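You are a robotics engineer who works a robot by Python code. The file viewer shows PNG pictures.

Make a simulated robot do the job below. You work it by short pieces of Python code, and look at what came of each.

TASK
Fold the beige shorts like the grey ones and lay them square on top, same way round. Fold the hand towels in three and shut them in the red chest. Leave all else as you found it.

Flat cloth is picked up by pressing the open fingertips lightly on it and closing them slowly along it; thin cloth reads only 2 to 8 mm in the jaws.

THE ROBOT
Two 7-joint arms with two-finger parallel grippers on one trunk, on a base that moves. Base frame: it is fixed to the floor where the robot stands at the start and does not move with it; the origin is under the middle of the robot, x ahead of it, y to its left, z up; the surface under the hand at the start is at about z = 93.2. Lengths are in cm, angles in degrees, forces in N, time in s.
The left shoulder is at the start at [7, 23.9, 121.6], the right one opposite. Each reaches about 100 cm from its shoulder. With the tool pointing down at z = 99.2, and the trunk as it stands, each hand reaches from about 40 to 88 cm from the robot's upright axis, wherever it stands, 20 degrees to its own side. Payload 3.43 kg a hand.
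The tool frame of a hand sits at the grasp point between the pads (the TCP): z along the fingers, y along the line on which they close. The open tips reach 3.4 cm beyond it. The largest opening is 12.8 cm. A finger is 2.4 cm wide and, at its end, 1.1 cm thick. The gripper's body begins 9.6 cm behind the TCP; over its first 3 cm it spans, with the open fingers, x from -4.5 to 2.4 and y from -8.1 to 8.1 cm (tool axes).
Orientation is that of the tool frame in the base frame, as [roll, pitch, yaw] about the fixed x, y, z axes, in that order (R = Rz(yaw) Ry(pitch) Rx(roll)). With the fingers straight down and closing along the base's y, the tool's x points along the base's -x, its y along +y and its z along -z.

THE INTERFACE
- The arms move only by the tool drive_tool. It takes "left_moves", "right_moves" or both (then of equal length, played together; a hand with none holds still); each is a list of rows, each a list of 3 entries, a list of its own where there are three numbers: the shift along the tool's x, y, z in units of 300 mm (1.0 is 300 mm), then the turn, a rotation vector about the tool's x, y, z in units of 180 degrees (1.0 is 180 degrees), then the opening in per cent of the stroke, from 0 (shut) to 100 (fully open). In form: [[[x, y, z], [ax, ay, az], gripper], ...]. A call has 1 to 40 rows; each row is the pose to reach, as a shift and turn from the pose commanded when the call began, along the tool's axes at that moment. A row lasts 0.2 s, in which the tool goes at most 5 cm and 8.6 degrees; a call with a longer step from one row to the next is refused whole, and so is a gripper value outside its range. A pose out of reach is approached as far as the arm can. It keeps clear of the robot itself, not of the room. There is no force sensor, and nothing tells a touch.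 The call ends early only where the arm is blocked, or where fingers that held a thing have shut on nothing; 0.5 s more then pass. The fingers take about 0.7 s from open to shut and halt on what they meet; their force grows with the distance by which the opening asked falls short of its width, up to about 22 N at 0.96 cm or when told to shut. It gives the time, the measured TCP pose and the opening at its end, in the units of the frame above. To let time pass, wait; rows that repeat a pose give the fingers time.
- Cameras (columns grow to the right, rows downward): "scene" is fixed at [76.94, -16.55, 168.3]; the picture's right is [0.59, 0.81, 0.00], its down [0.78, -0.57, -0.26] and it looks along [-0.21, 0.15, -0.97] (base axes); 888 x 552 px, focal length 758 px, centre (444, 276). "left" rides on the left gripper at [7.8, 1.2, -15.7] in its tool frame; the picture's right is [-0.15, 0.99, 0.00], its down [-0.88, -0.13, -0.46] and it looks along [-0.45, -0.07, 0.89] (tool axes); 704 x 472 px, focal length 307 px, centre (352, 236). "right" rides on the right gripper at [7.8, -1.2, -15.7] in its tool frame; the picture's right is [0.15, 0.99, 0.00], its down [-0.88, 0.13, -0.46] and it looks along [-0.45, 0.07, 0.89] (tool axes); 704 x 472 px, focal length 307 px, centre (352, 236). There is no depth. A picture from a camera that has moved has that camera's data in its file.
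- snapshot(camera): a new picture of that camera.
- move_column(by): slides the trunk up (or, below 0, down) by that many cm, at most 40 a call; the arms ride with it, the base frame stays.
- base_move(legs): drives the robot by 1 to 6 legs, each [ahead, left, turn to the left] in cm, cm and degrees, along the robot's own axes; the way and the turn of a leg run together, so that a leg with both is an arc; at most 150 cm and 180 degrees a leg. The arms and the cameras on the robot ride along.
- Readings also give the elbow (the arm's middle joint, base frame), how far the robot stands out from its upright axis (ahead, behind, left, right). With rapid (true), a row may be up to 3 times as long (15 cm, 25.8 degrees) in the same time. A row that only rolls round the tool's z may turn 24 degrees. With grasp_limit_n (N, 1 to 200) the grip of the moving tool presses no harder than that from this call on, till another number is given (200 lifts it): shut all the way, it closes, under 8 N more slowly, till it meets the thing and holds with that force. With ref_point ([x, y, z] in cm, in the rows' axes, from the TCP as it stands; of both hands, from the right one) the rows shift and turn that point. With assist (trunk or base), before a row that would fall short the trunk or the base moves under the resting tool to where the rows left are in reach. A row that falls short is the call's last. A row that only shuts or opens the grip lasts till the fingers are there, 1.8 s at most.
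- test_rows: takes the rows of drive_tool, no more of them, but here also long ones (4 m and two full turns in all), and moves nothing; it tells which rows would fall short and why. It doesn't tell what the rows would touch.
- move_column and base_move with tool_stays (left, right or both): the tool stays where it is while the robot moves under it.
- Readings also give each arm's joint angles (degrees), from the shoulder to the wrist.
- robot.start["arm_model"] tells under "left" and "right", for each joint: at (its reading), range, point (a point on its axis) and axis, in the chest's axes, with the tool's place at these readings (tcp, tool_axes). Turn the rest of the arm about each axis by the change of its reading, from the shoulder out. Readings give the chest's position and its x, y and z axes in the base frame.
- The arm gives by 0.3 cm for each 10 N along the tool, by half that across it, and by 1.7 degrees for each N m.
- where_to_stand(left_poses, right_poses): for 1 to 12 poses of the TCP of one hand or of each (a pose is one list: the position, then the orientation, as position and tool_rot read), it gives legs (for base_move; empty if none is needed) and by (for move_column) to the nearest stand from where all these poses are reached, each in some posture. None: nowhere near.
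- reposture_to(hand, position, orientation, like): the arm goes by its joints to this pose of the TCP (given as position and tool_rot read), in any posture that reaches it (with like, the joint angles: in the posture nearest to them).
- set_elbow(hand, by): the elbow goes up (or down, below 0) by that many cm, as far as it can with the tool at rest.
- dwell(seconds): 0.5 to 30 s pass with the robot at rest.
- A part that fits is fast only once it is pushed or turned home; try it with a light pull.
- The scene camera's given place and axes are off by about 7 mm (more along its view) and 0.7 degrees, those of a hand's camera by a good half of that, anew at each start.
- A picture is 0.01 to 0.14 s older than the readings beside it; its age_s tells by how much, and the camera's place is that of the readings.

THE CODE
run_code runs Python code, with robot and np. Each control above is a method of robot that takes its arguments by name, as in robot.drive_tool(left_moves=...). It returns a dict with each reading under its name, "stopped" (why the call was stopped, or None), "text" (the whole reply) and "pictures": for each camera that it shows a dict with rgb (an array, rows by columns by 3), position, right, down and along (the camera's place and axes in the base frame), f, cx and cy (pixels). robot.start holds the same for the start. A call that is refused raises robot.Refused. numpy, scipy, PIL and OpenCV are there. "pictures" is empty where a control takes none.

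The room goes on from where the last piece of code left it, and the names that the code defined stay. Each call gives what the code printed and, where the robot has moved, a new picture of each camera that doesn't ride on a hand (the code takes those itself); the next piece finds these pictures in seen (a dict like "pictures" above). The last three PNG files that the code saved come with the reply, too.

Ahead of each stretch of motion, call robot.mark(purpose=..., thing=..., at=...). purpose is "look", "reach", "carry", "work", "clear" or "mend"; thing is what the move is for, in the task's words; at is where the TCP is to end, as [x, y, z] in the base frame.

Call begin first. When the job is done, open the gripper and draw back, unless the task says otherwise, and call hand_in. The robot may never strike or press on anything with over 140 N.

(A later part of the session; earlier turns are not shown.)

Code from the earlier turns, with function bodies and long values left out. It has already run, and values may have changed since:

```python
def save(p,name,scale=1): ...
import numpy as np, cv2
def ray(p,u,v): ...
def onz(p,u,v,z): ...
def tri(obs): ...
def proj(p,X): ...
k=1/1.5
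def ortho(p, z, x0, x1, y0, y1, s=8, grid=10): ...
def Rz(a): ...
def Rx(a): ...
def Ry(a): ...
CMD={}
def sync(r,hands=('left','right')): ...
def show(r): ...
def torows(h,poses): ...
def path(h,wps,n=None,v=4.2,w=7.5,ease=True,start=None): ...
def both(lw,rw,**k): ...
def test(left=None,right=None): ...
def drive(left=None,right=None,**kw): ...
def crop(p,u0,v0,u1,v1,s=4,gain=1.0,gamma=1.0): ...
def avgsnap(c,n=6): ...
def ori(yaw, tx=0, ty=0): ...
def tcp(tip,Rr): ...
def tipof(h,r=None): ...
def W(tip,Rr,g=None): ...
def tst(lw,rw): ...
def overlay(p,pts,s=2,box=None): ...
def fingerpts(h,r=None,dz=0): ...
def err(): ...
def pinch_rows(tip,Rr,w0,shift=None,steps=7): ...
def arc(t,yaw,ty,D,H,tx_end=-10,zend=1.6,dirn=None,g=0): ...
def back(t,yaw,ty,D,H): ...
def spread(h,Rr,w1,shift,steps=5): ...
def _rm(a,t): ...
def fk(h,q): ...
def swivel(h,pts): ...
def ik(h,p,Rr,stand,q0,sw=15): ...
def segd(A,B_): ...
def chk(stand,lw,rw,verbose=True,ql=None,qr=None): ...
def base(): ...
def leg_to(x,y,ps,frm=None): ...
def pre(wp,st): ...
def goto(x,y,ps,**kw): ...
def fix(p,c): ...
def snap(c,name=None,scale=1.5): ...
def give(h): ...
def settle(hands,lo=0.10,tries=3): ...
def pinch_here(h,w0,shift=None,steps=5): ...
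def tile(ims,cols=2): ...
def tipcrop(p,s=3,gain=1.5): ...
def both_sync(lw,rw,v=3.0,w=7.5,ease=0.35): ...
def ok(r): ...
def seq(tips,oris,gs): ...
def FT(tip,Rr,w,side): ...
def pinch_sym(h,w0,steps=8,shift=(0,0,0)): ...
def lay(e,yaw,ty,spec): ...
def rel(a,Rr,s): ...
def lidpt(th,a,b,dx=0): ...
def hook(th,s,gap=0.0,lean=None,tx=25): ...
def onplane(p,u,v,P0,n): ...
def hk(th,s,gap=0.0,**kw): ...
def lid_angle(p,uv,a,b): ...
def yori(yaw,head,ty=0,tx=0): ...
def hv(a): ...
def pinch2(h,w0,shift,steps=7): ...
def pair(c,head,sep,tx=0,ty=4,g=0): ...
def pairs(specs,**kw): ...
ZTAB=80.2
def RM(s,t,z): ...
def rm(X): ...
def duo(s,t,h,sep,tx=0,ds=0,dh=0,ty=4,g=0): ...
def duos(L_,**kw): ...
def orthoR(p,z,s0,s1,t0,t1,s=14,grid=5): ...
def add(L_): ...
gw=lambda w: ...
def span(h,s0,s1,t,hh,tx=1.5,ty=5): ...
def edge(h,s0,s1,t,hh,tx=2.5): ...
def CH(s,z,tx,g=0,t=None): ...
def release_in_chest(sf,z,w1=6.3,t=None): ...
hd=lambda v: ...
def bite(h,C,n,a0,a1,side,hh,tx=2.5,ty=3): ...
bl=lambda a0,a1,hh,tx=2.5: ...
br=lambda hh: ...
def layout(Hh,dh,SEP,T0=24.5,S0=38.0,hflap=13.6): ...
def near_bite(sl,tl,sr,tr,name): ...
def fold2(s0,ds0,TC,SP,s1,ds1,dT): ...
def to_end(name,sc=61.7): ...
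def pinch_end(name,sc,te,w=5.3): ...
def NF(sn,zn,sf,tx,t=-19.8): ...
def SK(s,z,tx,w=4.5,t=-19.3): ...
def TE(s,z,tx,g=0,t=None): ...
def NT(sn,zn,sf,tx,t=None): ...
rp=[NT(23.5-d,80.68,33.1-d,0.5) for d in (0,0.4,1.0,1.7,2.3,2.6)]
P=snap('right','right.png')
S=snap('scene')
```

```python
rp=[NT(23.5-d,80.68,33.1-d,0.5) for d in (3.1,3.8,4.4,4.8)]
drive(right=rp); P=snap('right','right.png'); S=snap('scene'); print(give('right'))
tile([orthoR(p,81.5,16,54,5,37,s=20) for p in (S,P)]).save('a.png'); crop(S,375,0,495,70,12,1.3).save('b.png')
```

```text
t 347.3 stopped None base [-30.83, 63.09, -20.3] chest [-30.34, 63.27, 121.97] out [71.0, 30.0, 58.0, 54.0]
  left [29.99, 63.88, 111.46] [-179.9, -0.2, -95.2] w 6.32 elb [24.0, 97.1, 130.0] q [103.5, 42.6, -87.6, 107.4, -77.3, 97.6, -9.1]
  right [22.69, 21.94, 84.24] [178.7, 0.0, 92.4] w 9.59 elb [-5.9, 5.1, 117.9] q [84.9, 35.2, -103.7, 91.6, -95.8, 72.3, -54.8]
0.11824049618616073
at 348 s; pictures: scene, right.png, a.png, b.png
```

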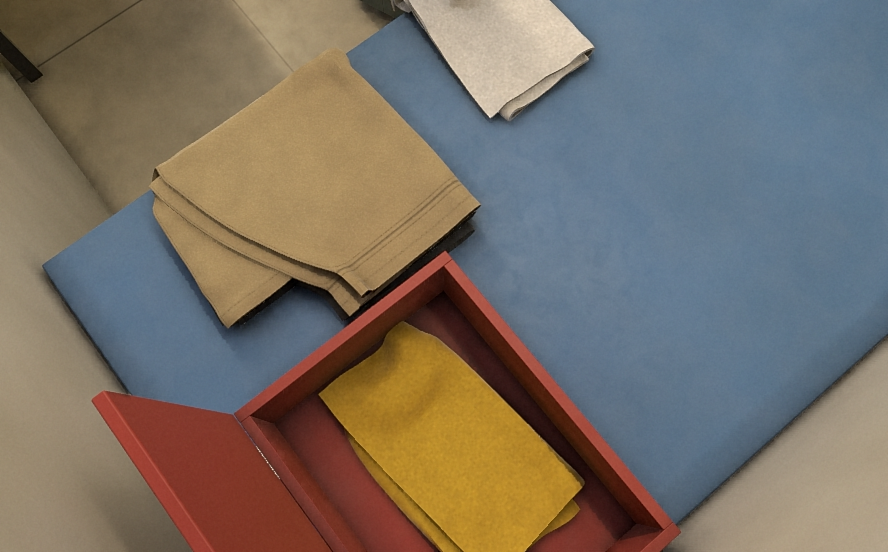

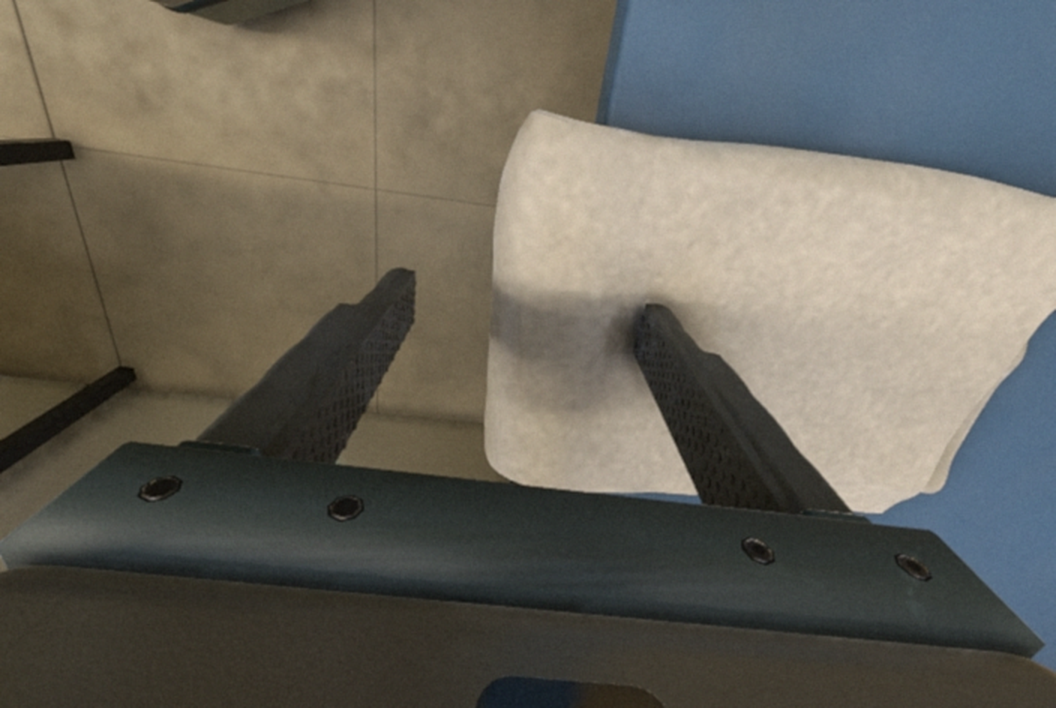

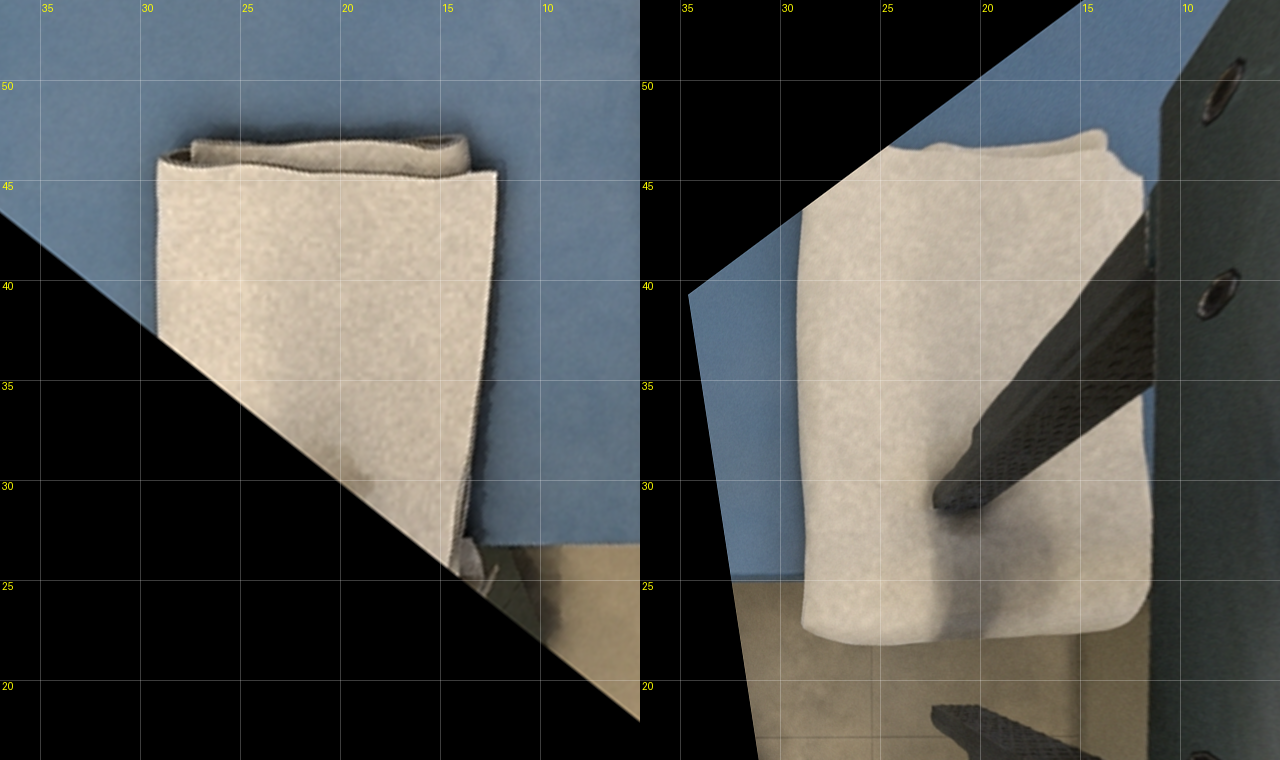

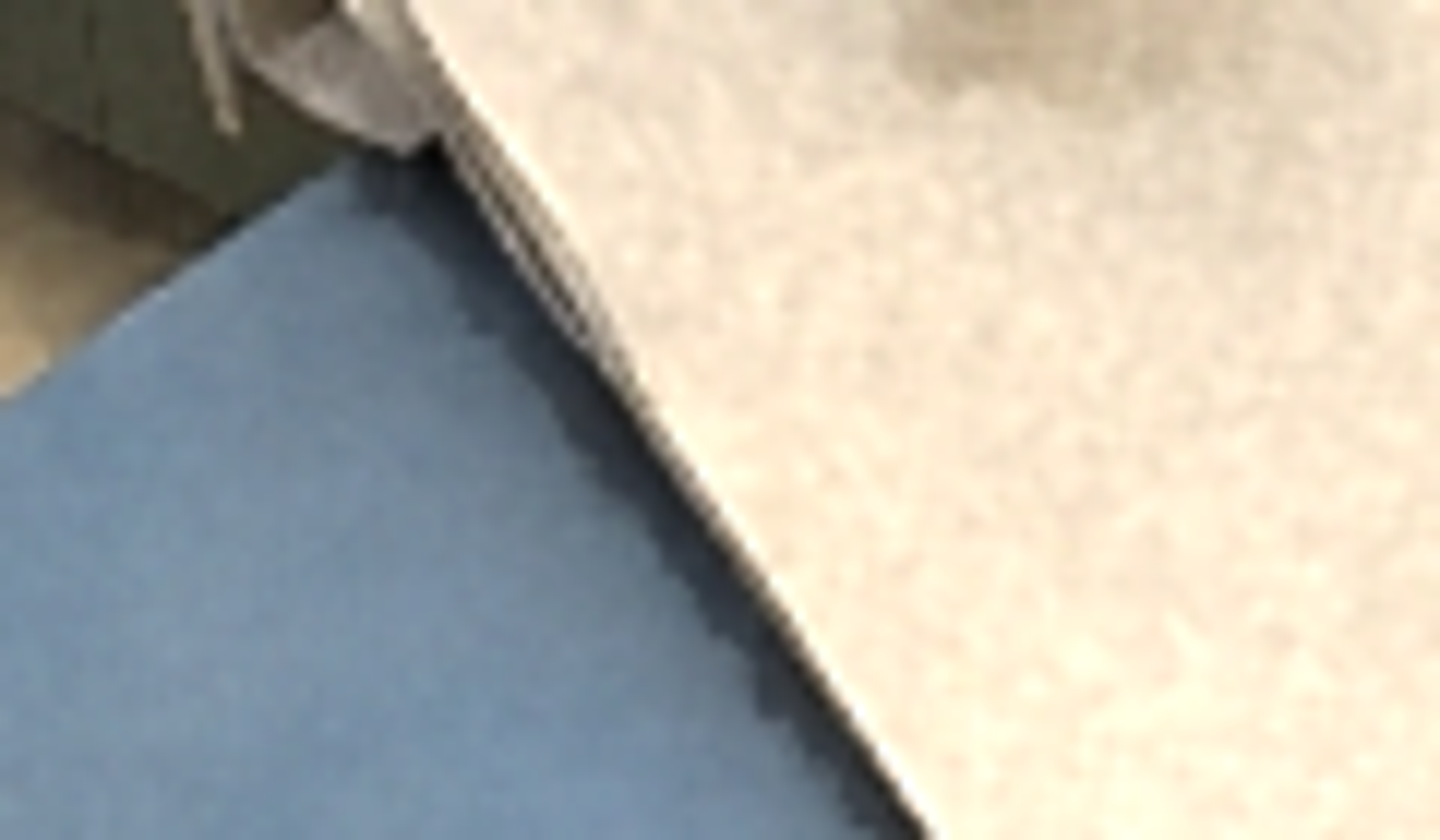

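```python
rp=[NT(23.5-d,80.68,33.1-d,0.5) for d in (5.3,5.8,6.2)]
drive(right=rp); P=snap('right','right.png'); S=snap('scene'); print(give('right'))
crop(S,365,0,485,70,12,1.3).save('b.png')
```

```text
t 348.9 stopped None base [-30.83, 63.09, -20.3] chest [-30.35, 63.26, 121.97] out [70.0, 30.0, 58.0, 55.0]
  left [29.99, 63.87, 111.46] [-179.9, -0.2, -95.2] w 6.32 elb [24.0, 97.1, 130.0] q [103.5, 42.6, -87.6, 107.3, -77.3, 97.6, -9.2]
  right [21.35, 21.91, 84.23] [178.7, 0.0, 92.3] w 9.59 elb [-6.8, 4.4, 118.0] q [84.9, 36.7, -103.9, 94.4, -96.6, 72.3, -53.3]
0.10824049618616982
at 349 s; pictures: scene, right.png, b.png
```

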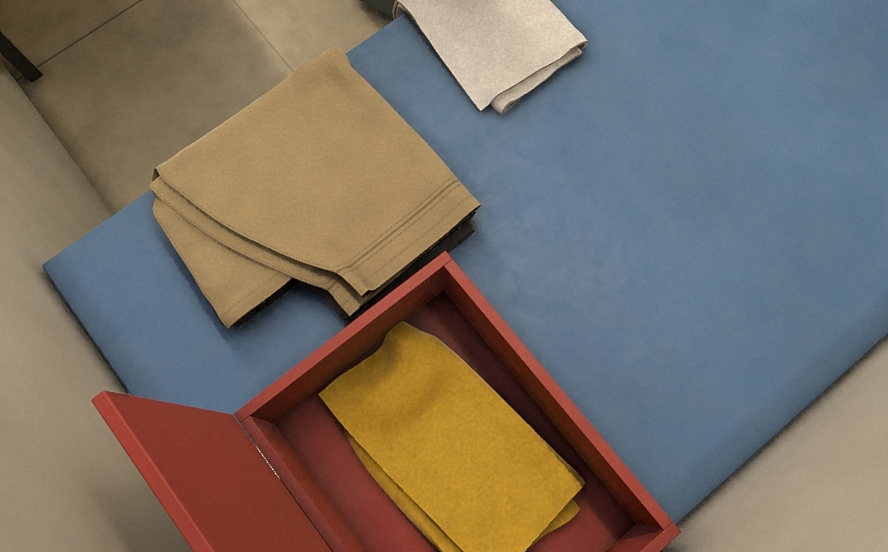

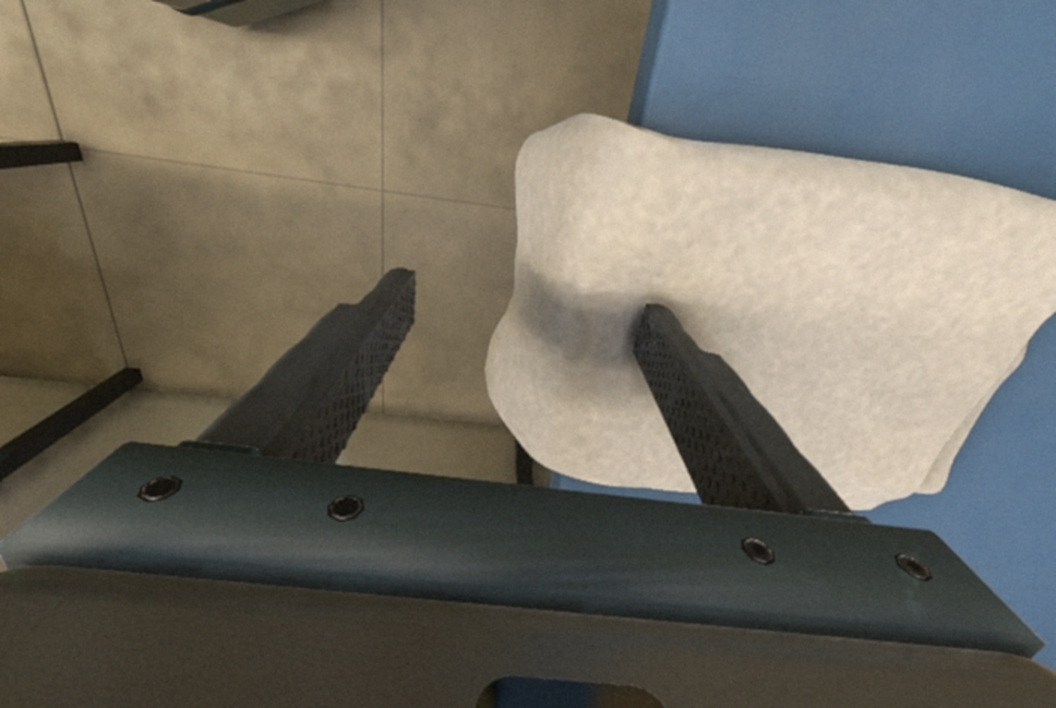

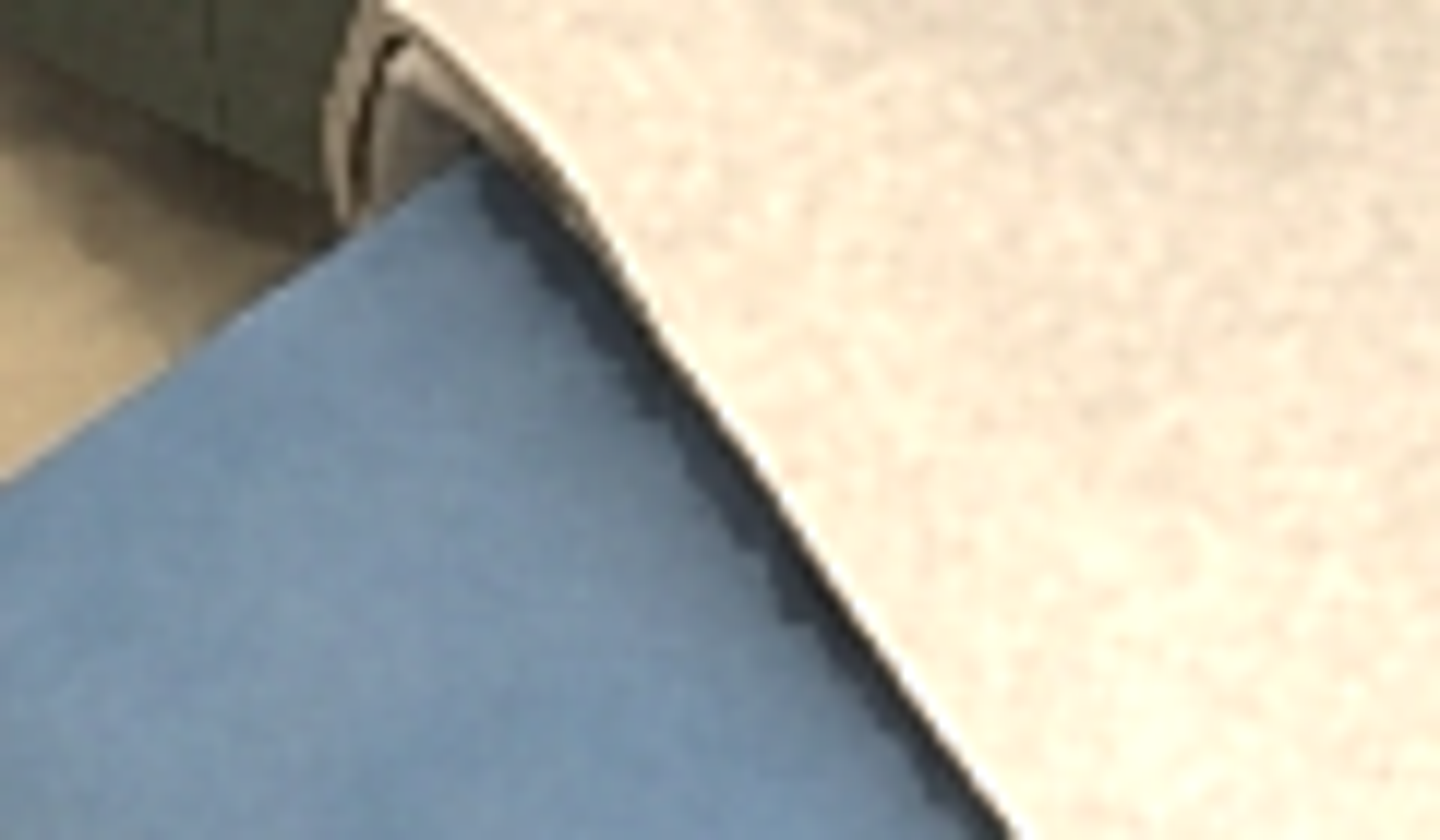

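```python
rp=[NT(17.3+d*0.5,80.68,26.9+d,0.5) for d in (0.4,1.1,1.9,2.7,3.5,4.2,4.7,4.9)]
drive(right=rp); P=snap('right','right.png'); S=snap('scene'); print(give('right'))
tile([orthoR(p,81.2,16,54,5,37,s=20) for p in (S,P)]).save('a.png'); crop(S,375,0,495,70,12,1.3).save('b.png')
```

```text
t 352.6 stopped None base [-30.83, 63.09, -20.3] chest [-30.38, 63.29, 121.93] out [74.0, 30.0, 58.0, 52.0]
  left [29.97, 63.89, 111.47] [-179.9, -0.2, -95.2] w 6.32 elb [24.0, 97.1, 130.0] q [103.5, 42.6, -87.6, 107.3, -77.3, 97.6, -9.2]
  right [24.75, 21.98, 84.22] [179.1, -0.3, 92.2] w 11.93 elb [-4.4, 6.4, 118.0] q [85.2, 32.6, -104.0, 86.5, -93.6, 72.1, -57.4]
0.08755008314248869
at 353 s; pictures: scene, right.png, a.png, b.png
```

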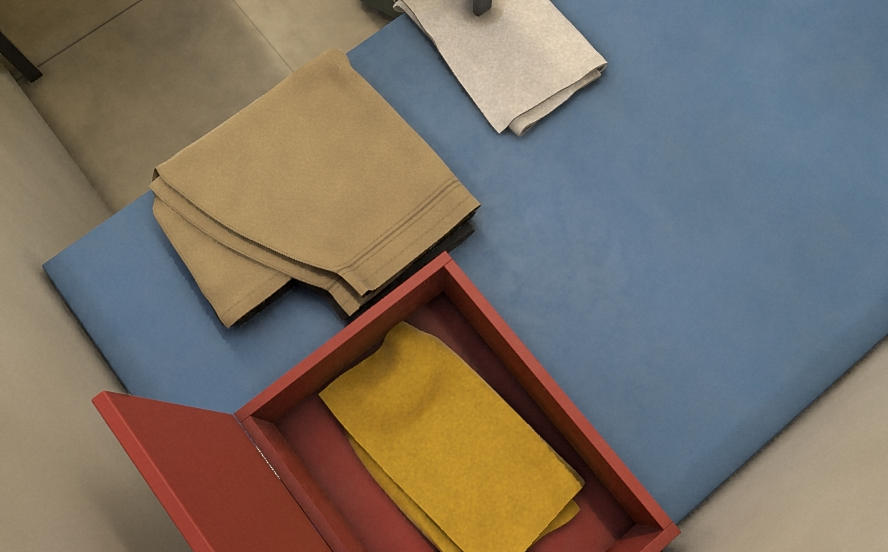

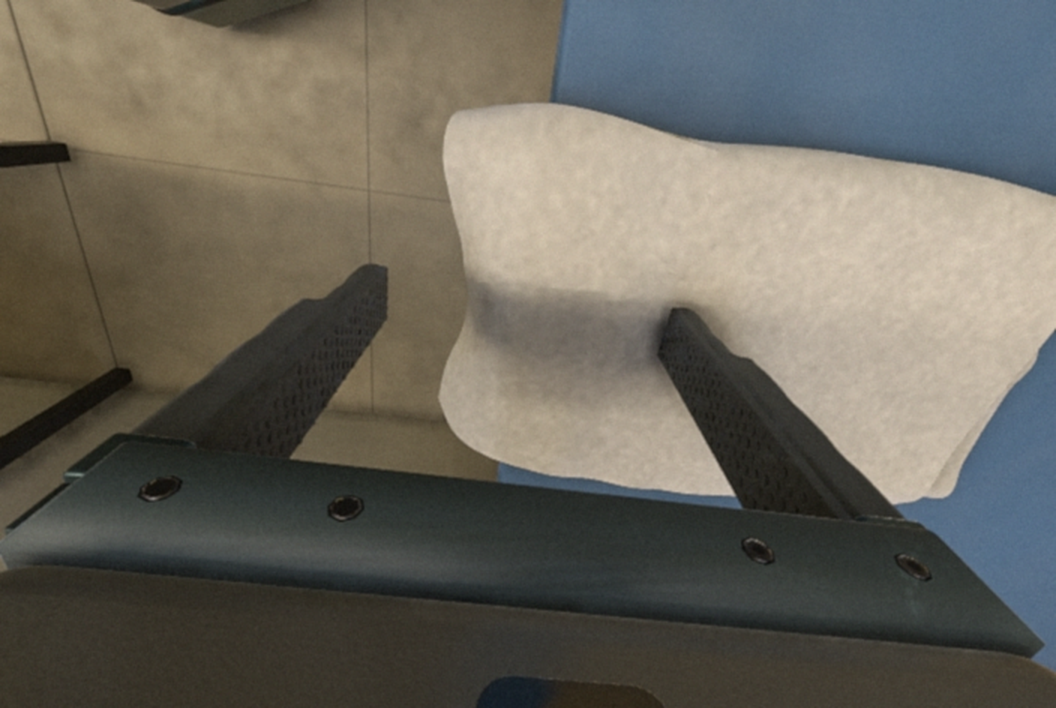

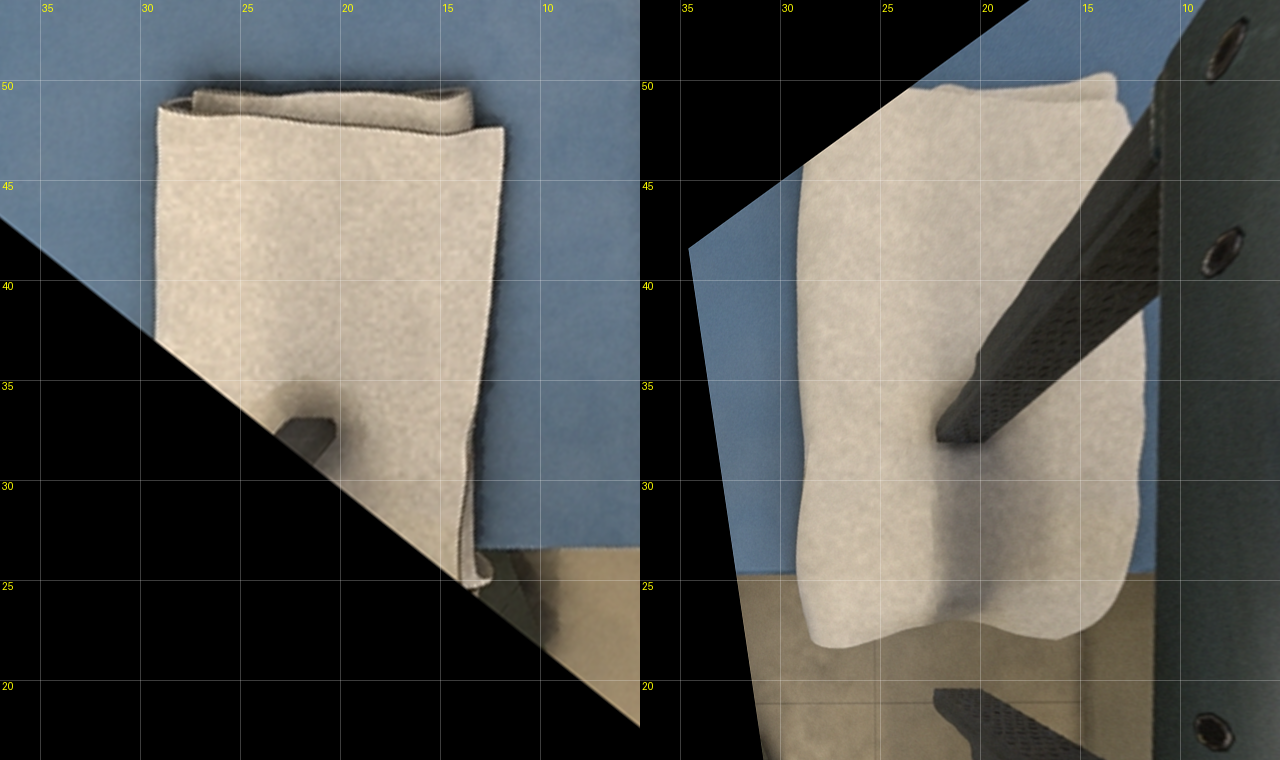

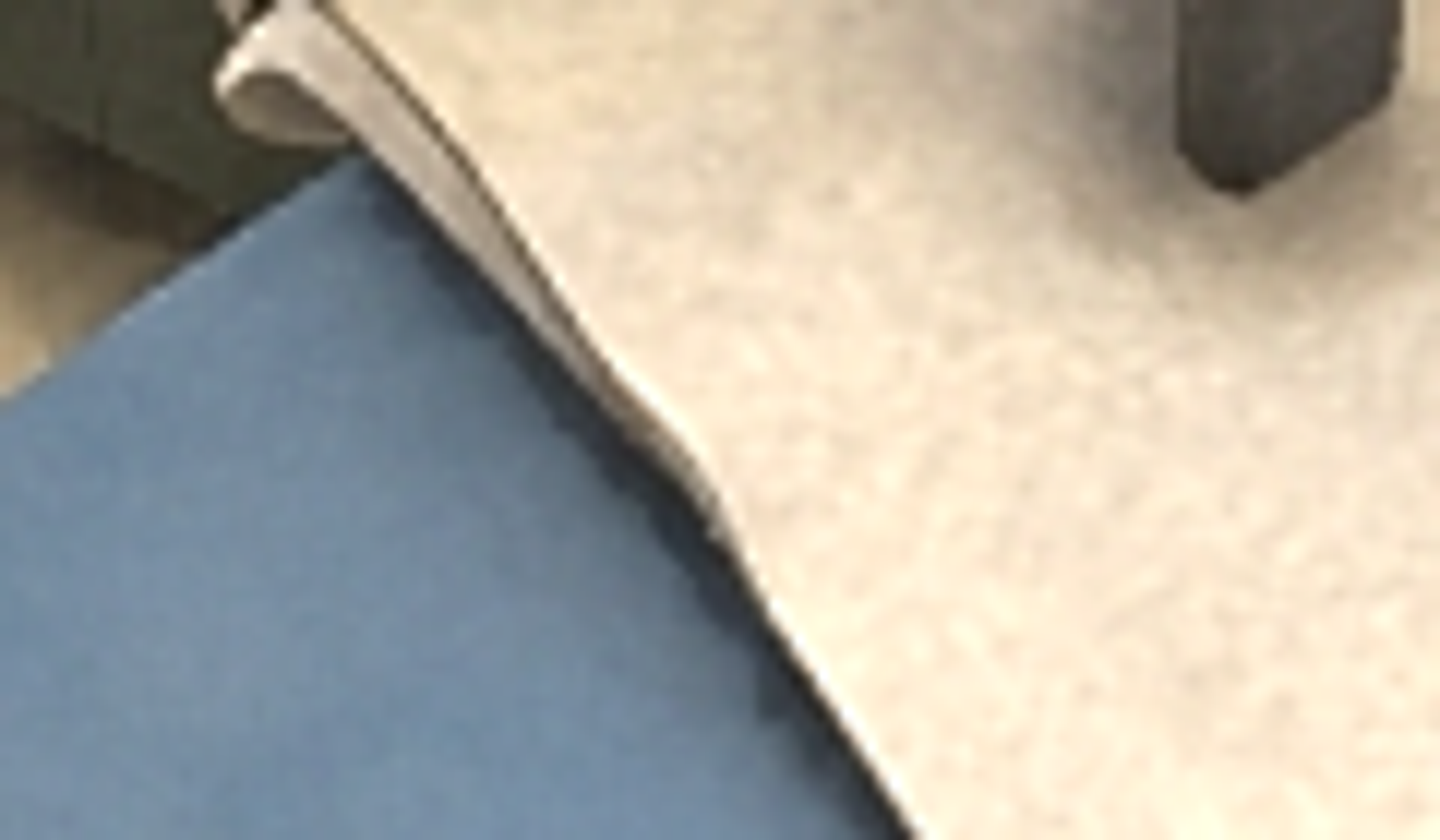

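```python
def UP(su,zu,tx,w,t=None):
    a=np.radians(tx); return TE(su-w/2*np.cos(a),zu-w/2*np.sin(a),tx,gw(w),t)
for TX in (50,60,70):
    wps=[UP(33.8,80.75,0.5,12),UP(33.3,83,8,12),UP(30.5,84,25,12),UP(28.3,84,45,11),UP(27.4,83,TX,8.5),UP(27.2,80.8,TX,6.5),UP(26.1,80.8,TX,4),UP(28,88,TX,1),UP(36,100,40,1),UP(45,112,25,1)]
    rp=path('right',wps,v=3); print(TX,len(rp)); test(right=rp[:40])
b=base(); chk((b[0],b[1],b[2],121.5),None,wps)
```

```text
50 24
every row is in reach
60 26
every row is in reach
70 29
every row is in reach
R e0.0 q[  87   28 -108   79  -89   71  -61] elb[ -2.   8. 119.] 
R e0.0 q[  89   33 -109   89  -95   64  -54] elb[ -5.   6. 120.] 
R e0.0 q[  86   43 -110  107 -121   53  -36] elb[-11.   1. 118.] 
R e0.0 q[  74   51 -108  116 -161   46  -14] elb[-17.  -1. 113.] 
R e0.0 q[   5   29  -22  110 -161   33  -79] elb[-34.  18.  84.] 
R e0.0 q[   5   28  -22  108 -161   31  -80] elb[-34.  18.  84.] 
R e0.0 q[   4   29  -21  111 -161   33  -79] elb[-34.  18.  84.] 
R e0.0 q[  13   33  -24  118 -161   44  -71] elb[-30.  14.  86.] 
R e0.0 q[  69   38  -61  103 -126   76  -54] elb[-10.   4. 110.] 
R e0.0 q[106  21 -98  63 -84  71 -70] elb[ -0.  13. 133.]
at 353 s; pictures: scene
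```

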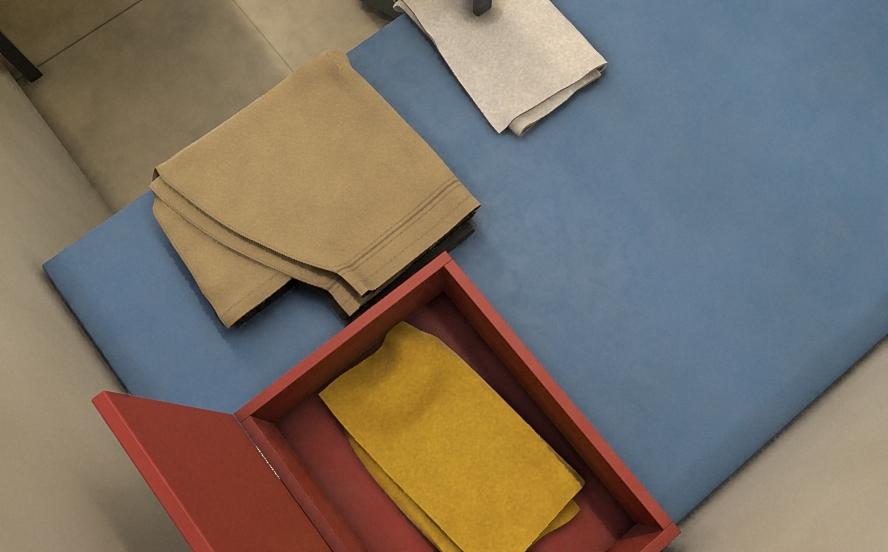

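```python
robot.mark(purpose='reach',thing='folded white hand towel: its overhanging end, flat',at=UP(25.8,81,60,1)[0].tolist())
rp=[UP(32.3,80.78,0.5,12),UP(33.1,80.78,0.5,12),UP(33.8,80.78,0.5,12),UP(33.8,81.4,1,12)]
c0=list(CMD['right']); CMD['right']=list(rp[-1])
rp+=path('right',[UP(33.3,83.5,8,12),UP(30.5,84.5,25,12),UP(28.3,84.5,45,11),UP(27.4,84,60,9)],v=2.5,w=6); CMD['right']=c0
if ok(test(right=rp)):
    drive(right=rp); err(); P=snap('right','right.png'); S=snap('scene')
    crop(S,375,0,495,70,12,1.3).save('b.png'); crop(P,230,100,500,320,5,1.3).save('a.png')
```

```text
every row is in reach
t 357.4 stopped None base [-30.83, 63.09, -20.3] chest [-30.43, 63.26, 121.92] out [69.0, 30.0, 58.0, 59.0]
  left [29.99, 63.83, 111.45] [-179.9, -0.2, -95.2] w 6.32 elb [24.0, 97.0, 129.9] q [103.4, 42.5, -87.7, 107.1, -77.3, 97.6, -9.3]
  right [21.38, 21.94, 81.74] [120.0, -0.1, 92.4] w 9.05 elb [-31.0, 10.1, 89.8] q [14.8, 40.1, -35.0, 115.7, -163.6, 45.3, -60.7]
left meas-cmd [ 0.06 -0.13 -0.05] tip [ 29.99  63.82 108.05]
right meas-cmd [ 0.07  0.03 -0.06] tip [24.32 22.07 80.04]
at 357 s; pictures: scene, right.png, b.png, a.png
```

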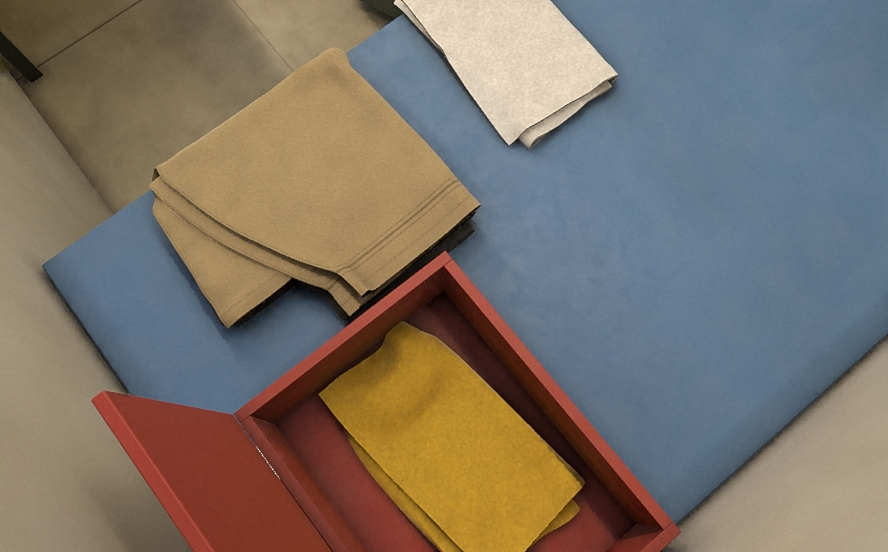

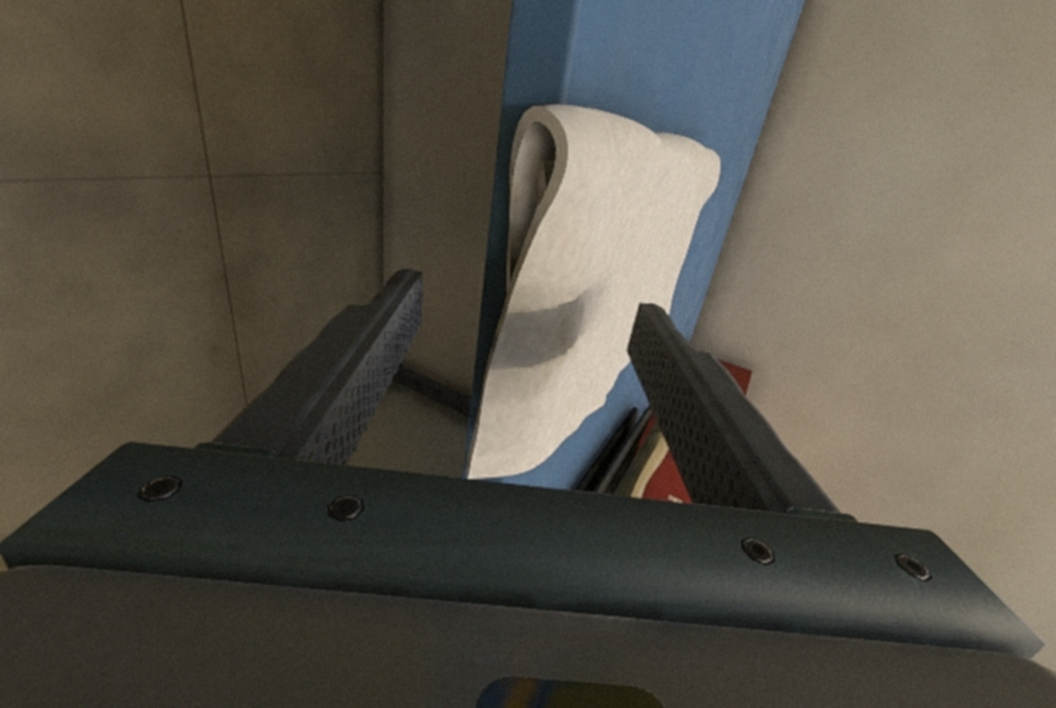

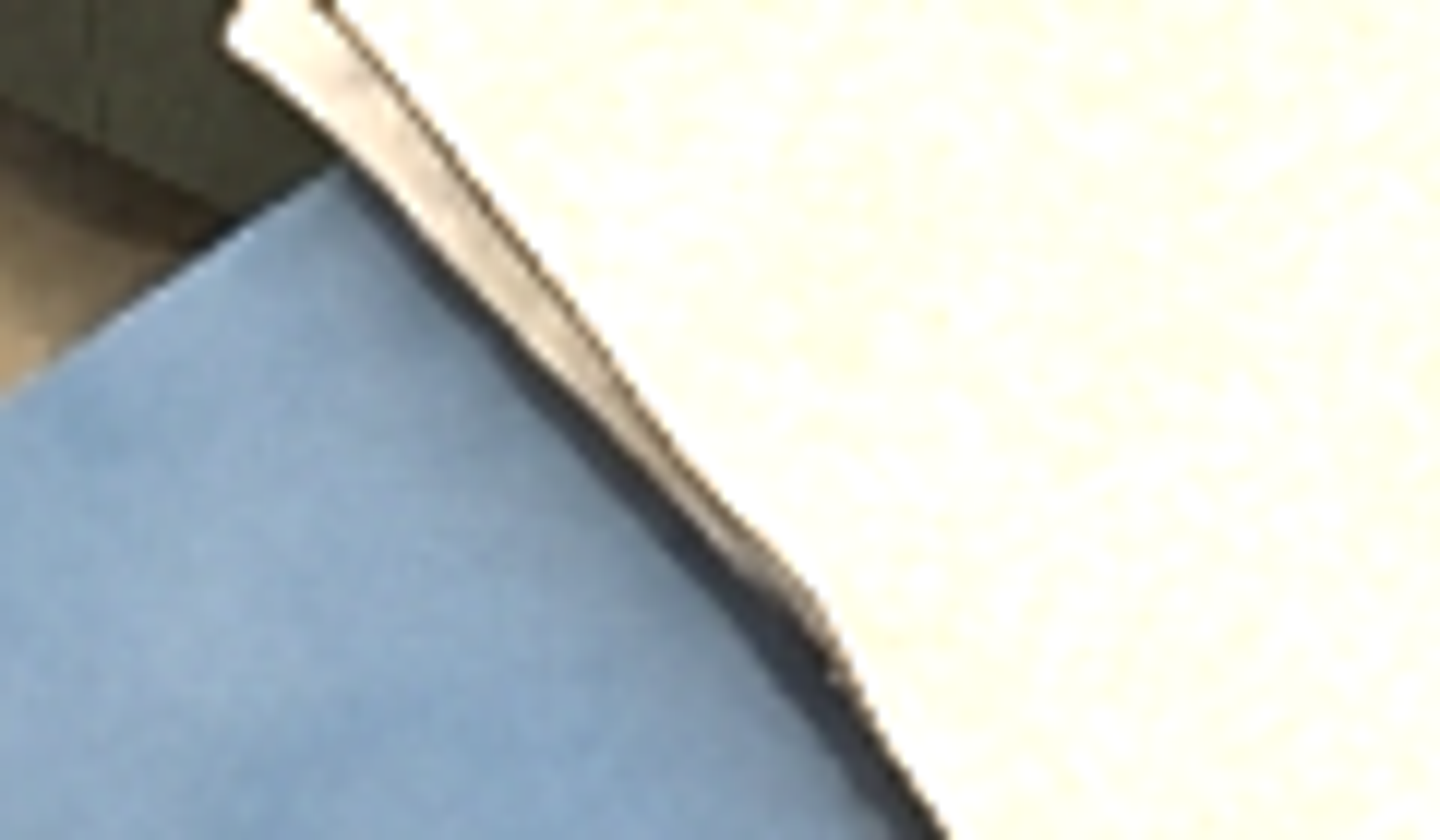

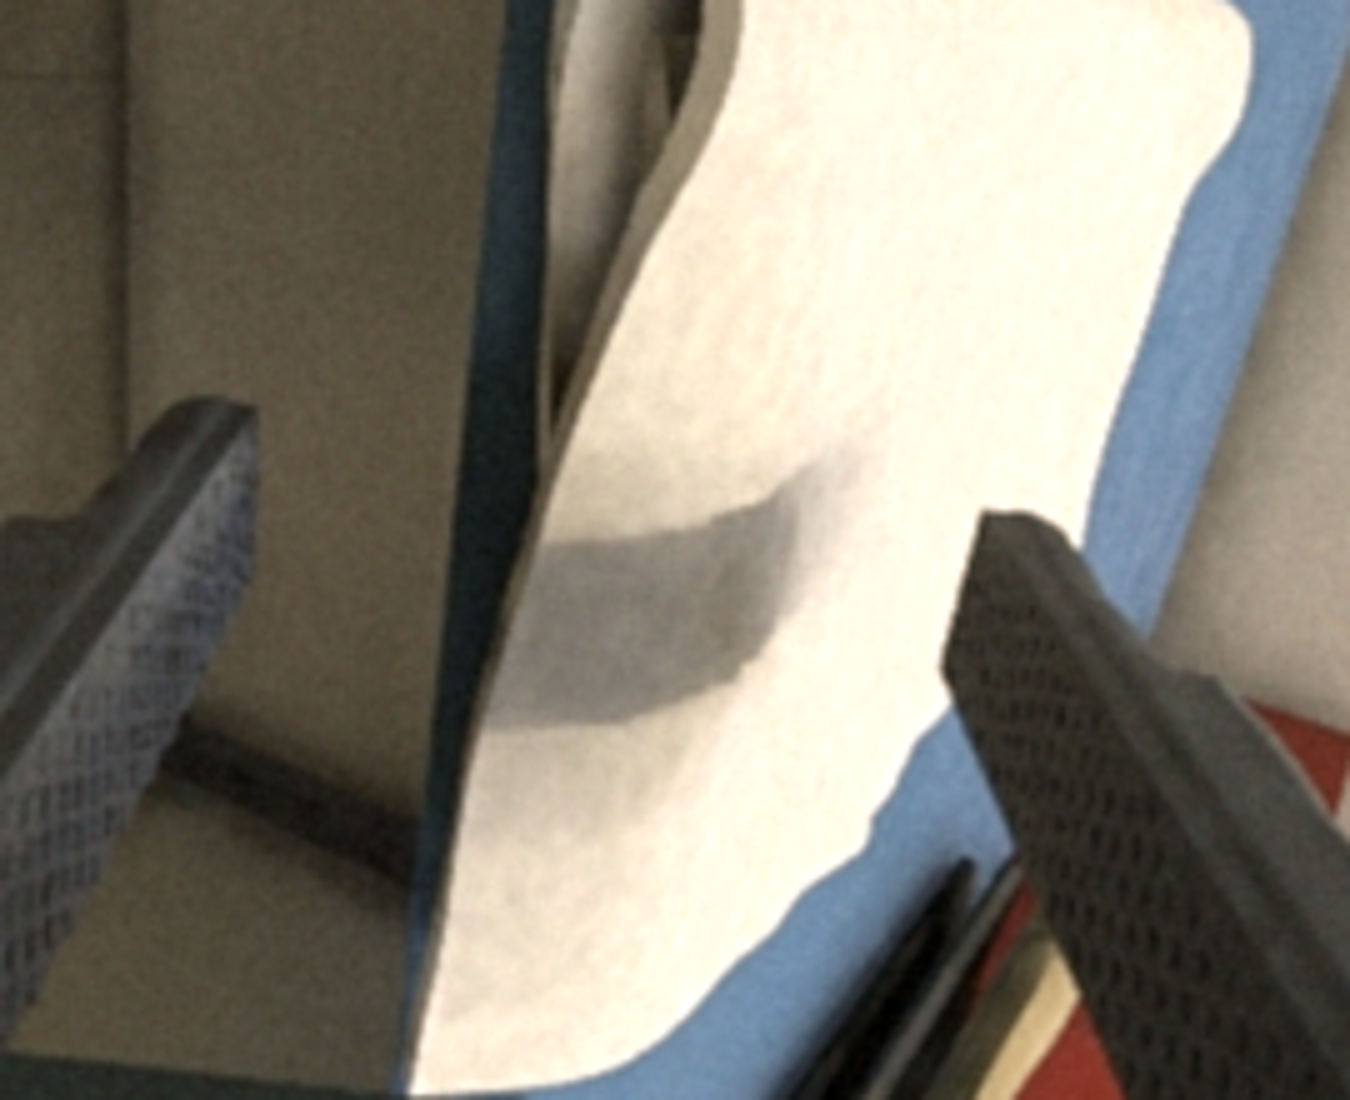

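```python
print([np.round(rm(onz(P,u*k,v*k,ZTAB)),2) for u,v in ((576,5),(569,60),(565,95))])
print([np.round(rm(onz(P,u*k,v*k,z)),1) for u,v in ((507,300),(497,340),(488,375)) for z in (79.5,80.5)])
rp=[UP(27.6,82.8,60,8),UP(27.7,81.5,60,7),UP(27.7,80.85,60,6.3),UP(27.2,80.8,60,5.5),UP(26.6,80.8,60,4.8),UP(26.2,80.8,60,4.2)]
drive(right=rp); err(); Pa=snap('right'); crop(Pa,230,60,500,320,4,1.2).save('a.png')
```

```text
[array([24.88, 32.2 , 80.2 ]), array([25.  , 30.66, 80.2 ]), array([25.13, 29.6 , 80.2 ])]
[array([24.2, 21.7, 79.5]), array([22.4, 22.5, 80.5]), array([23.7, 19.9, 79.5]), array([22. , 20.9, 80.5]), array([23.4, 18.3, 79.5]), array([21.7, 19.4, 80.5])]
t 358.9 stopped None base [-30.83, 63.09, -20.2] chest [-30.45, 63.29, 121.95] out [68.0, 30.0, 58.0, 58.0]
  left [29.99, 63.86, 111.44] [-179.9, -0.2, -95.2] w 6.32 elb [24.0, 97.0, 129.9] q [103.4, 42.5, -87.7, 107.1, -77.3, 97.6, -9.3]
  right [21.57, 21.98, 80.73] [119.6, -0.1, 92.5] w 4.25 elb [-31.3, 11.3, 88.8] q [13.1, 38.3, -33.0, 114.1, -163.3, 43.7, -63.7]
left meas-cmd [ 0.06 -0.1  -0.06] tip [ 29.99  63.85 108.04]
right meas-cmd [0.26 0.07 0.05] tip [24.52 22.11 79.05]
at 359 s; pictures: scene, a.png
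```

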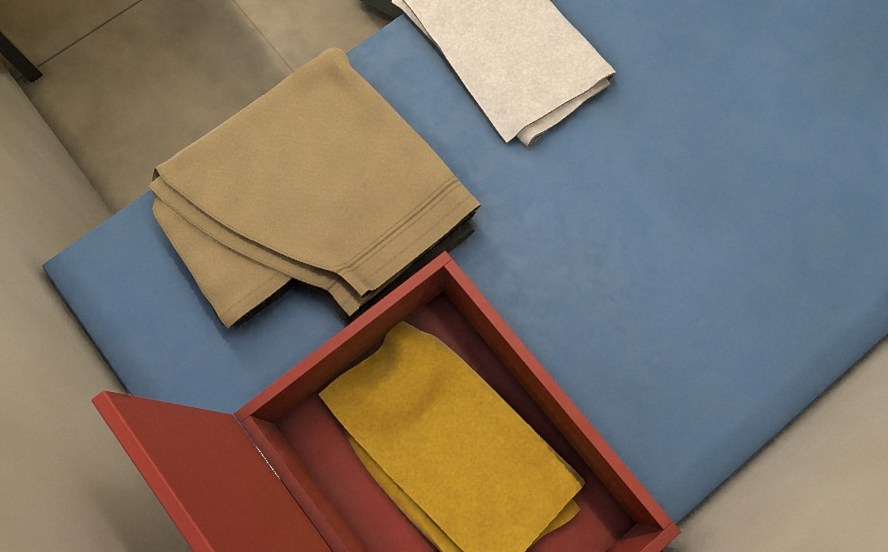

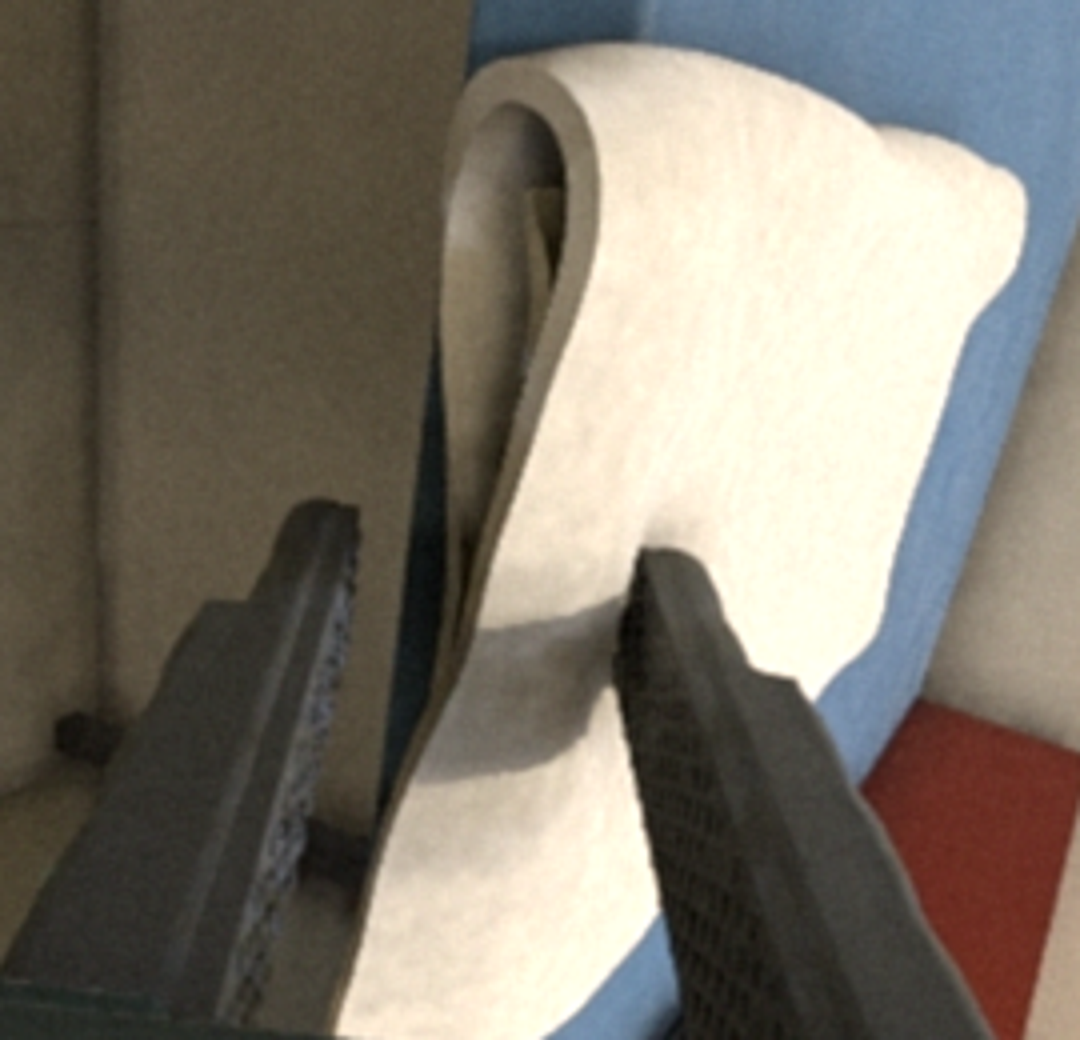

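```python
SE=25.4
rp=[UP(26.1,80.55,60,4.2),UP(25.6,80.55,60,4.0),UP(25.3,80.6,60,3.3),UP(25.3,80.8,60,2.5),UP(25.3,81.0,60,1.7),UP(25.2,81.2,60,0.9),UP(25.0,80.9,60,0),UP(25.0,80.9,60,0)]
drive(right=rp); err(); Pa=snap('right'); crop(Pa,230,60,500,320,4,1.2).save('a.png')
```

```text
t 361.3 stopped None base [-30.83, 63.09, -20.3] chest [-30.44, 63.27, 121.93] out [67.0, 30.0, 58.0, 58.0]
  left [29.99, 63.84, 111.46] [-179.9, -0.2, -95.2] w 6.32 elb [24.0, 97.0, 129.9] q [103.4, 42.5, -87.7, 107.1, -77.3, 97.6, -9.3]
  right [21.23, 21.92, 82.48] [119.9, -0.1, 92.2] w 0.86 elb [-31.3, 11.3, 88.8] q [13.1, 38.2, -31.1, 116.7, -161.7, 47.2, -64.8]
left meas-cmd [ 0.06 -0.12 -0.04] tip [ 29.99  63.83 108.06]
right meas-cmd [ 0.07  0.01 -0.12] tip [24.18 22.04 80.79]
at 361 s; pictures: scene, a.png
```

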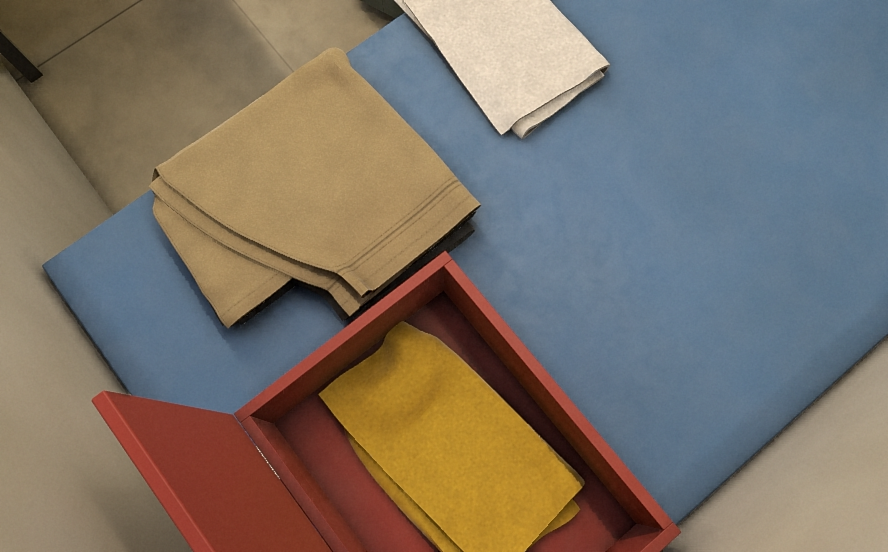

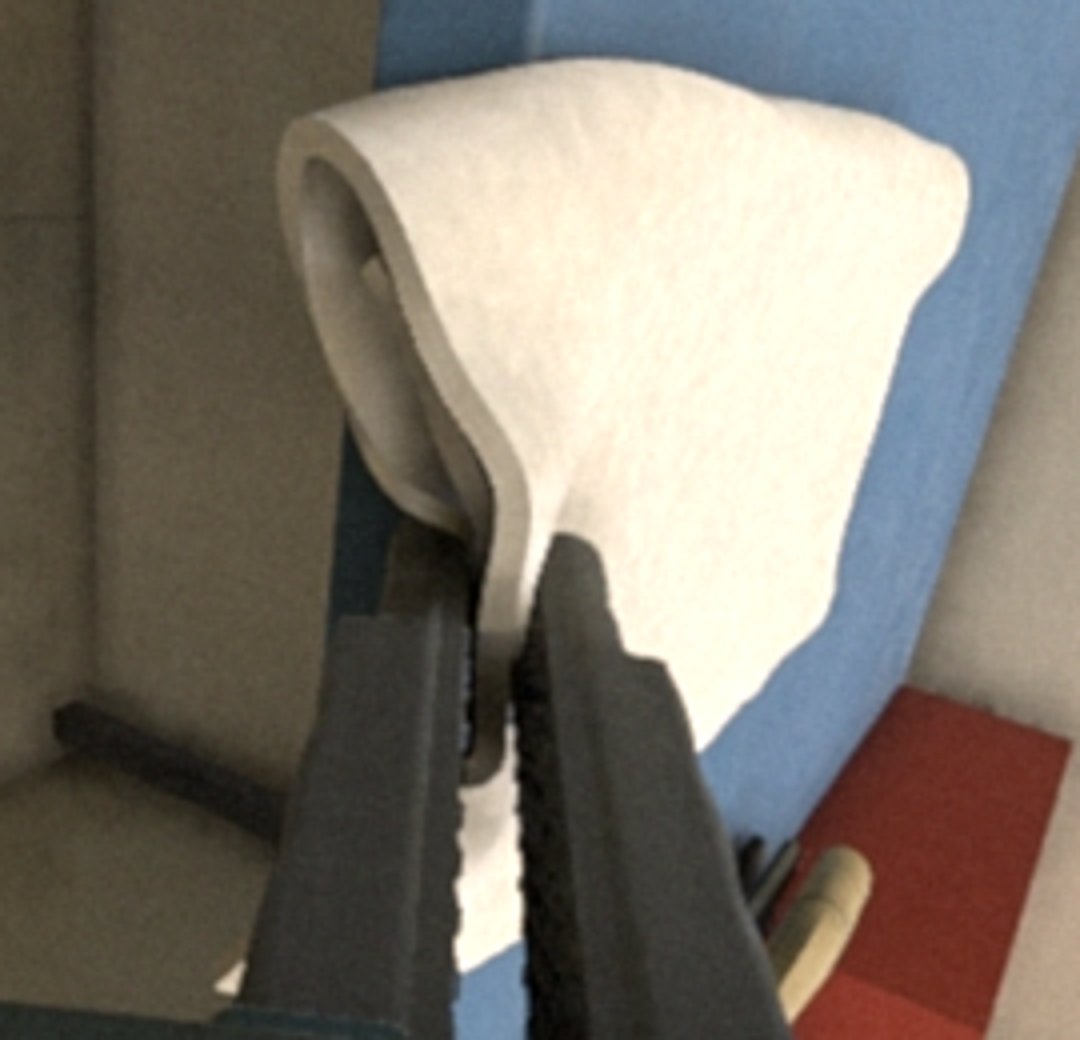

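```python
robot.mark(purpose='carry',thing='folded white hand towel, into the red chest',at=CH(66,85.5,15)[0].tolist())
rp=path('right',[TE(26.5,86.5,57),TE(33,97,44),TE(38.5,108,30),TE(36,119,22,t=22)],v=3.2,w=6)
if ok(test(right=rp)):
    drive(right=rp); snap('right','right.png')
```

```text
every row is in reach
t 364.9 stopped None base [-30.83, 63.09, -20.3] chest [-30.29, 63.25, 121.9] out [78.0, 30.0, 58.0, 49.0]
  left [30.01, 63.86, 111.44] [-179.9, -0.2, -95.2] w 6.32 elb [23.9, 97.1, 130.1] q [103.8, 42.6, -88.1, 107.4, -77.1, 97.4, -9.2]
  right [33.88, 23.37, 122.09] [158.0, -0.2, 92.3] w 0.86 elb [-0.9, 9.8, 126.3] q [93.8, 25.6, -59.1, 79.9, -104.2, 103.2, -62.6]
at 365 s; pictures: scene, right.png
```

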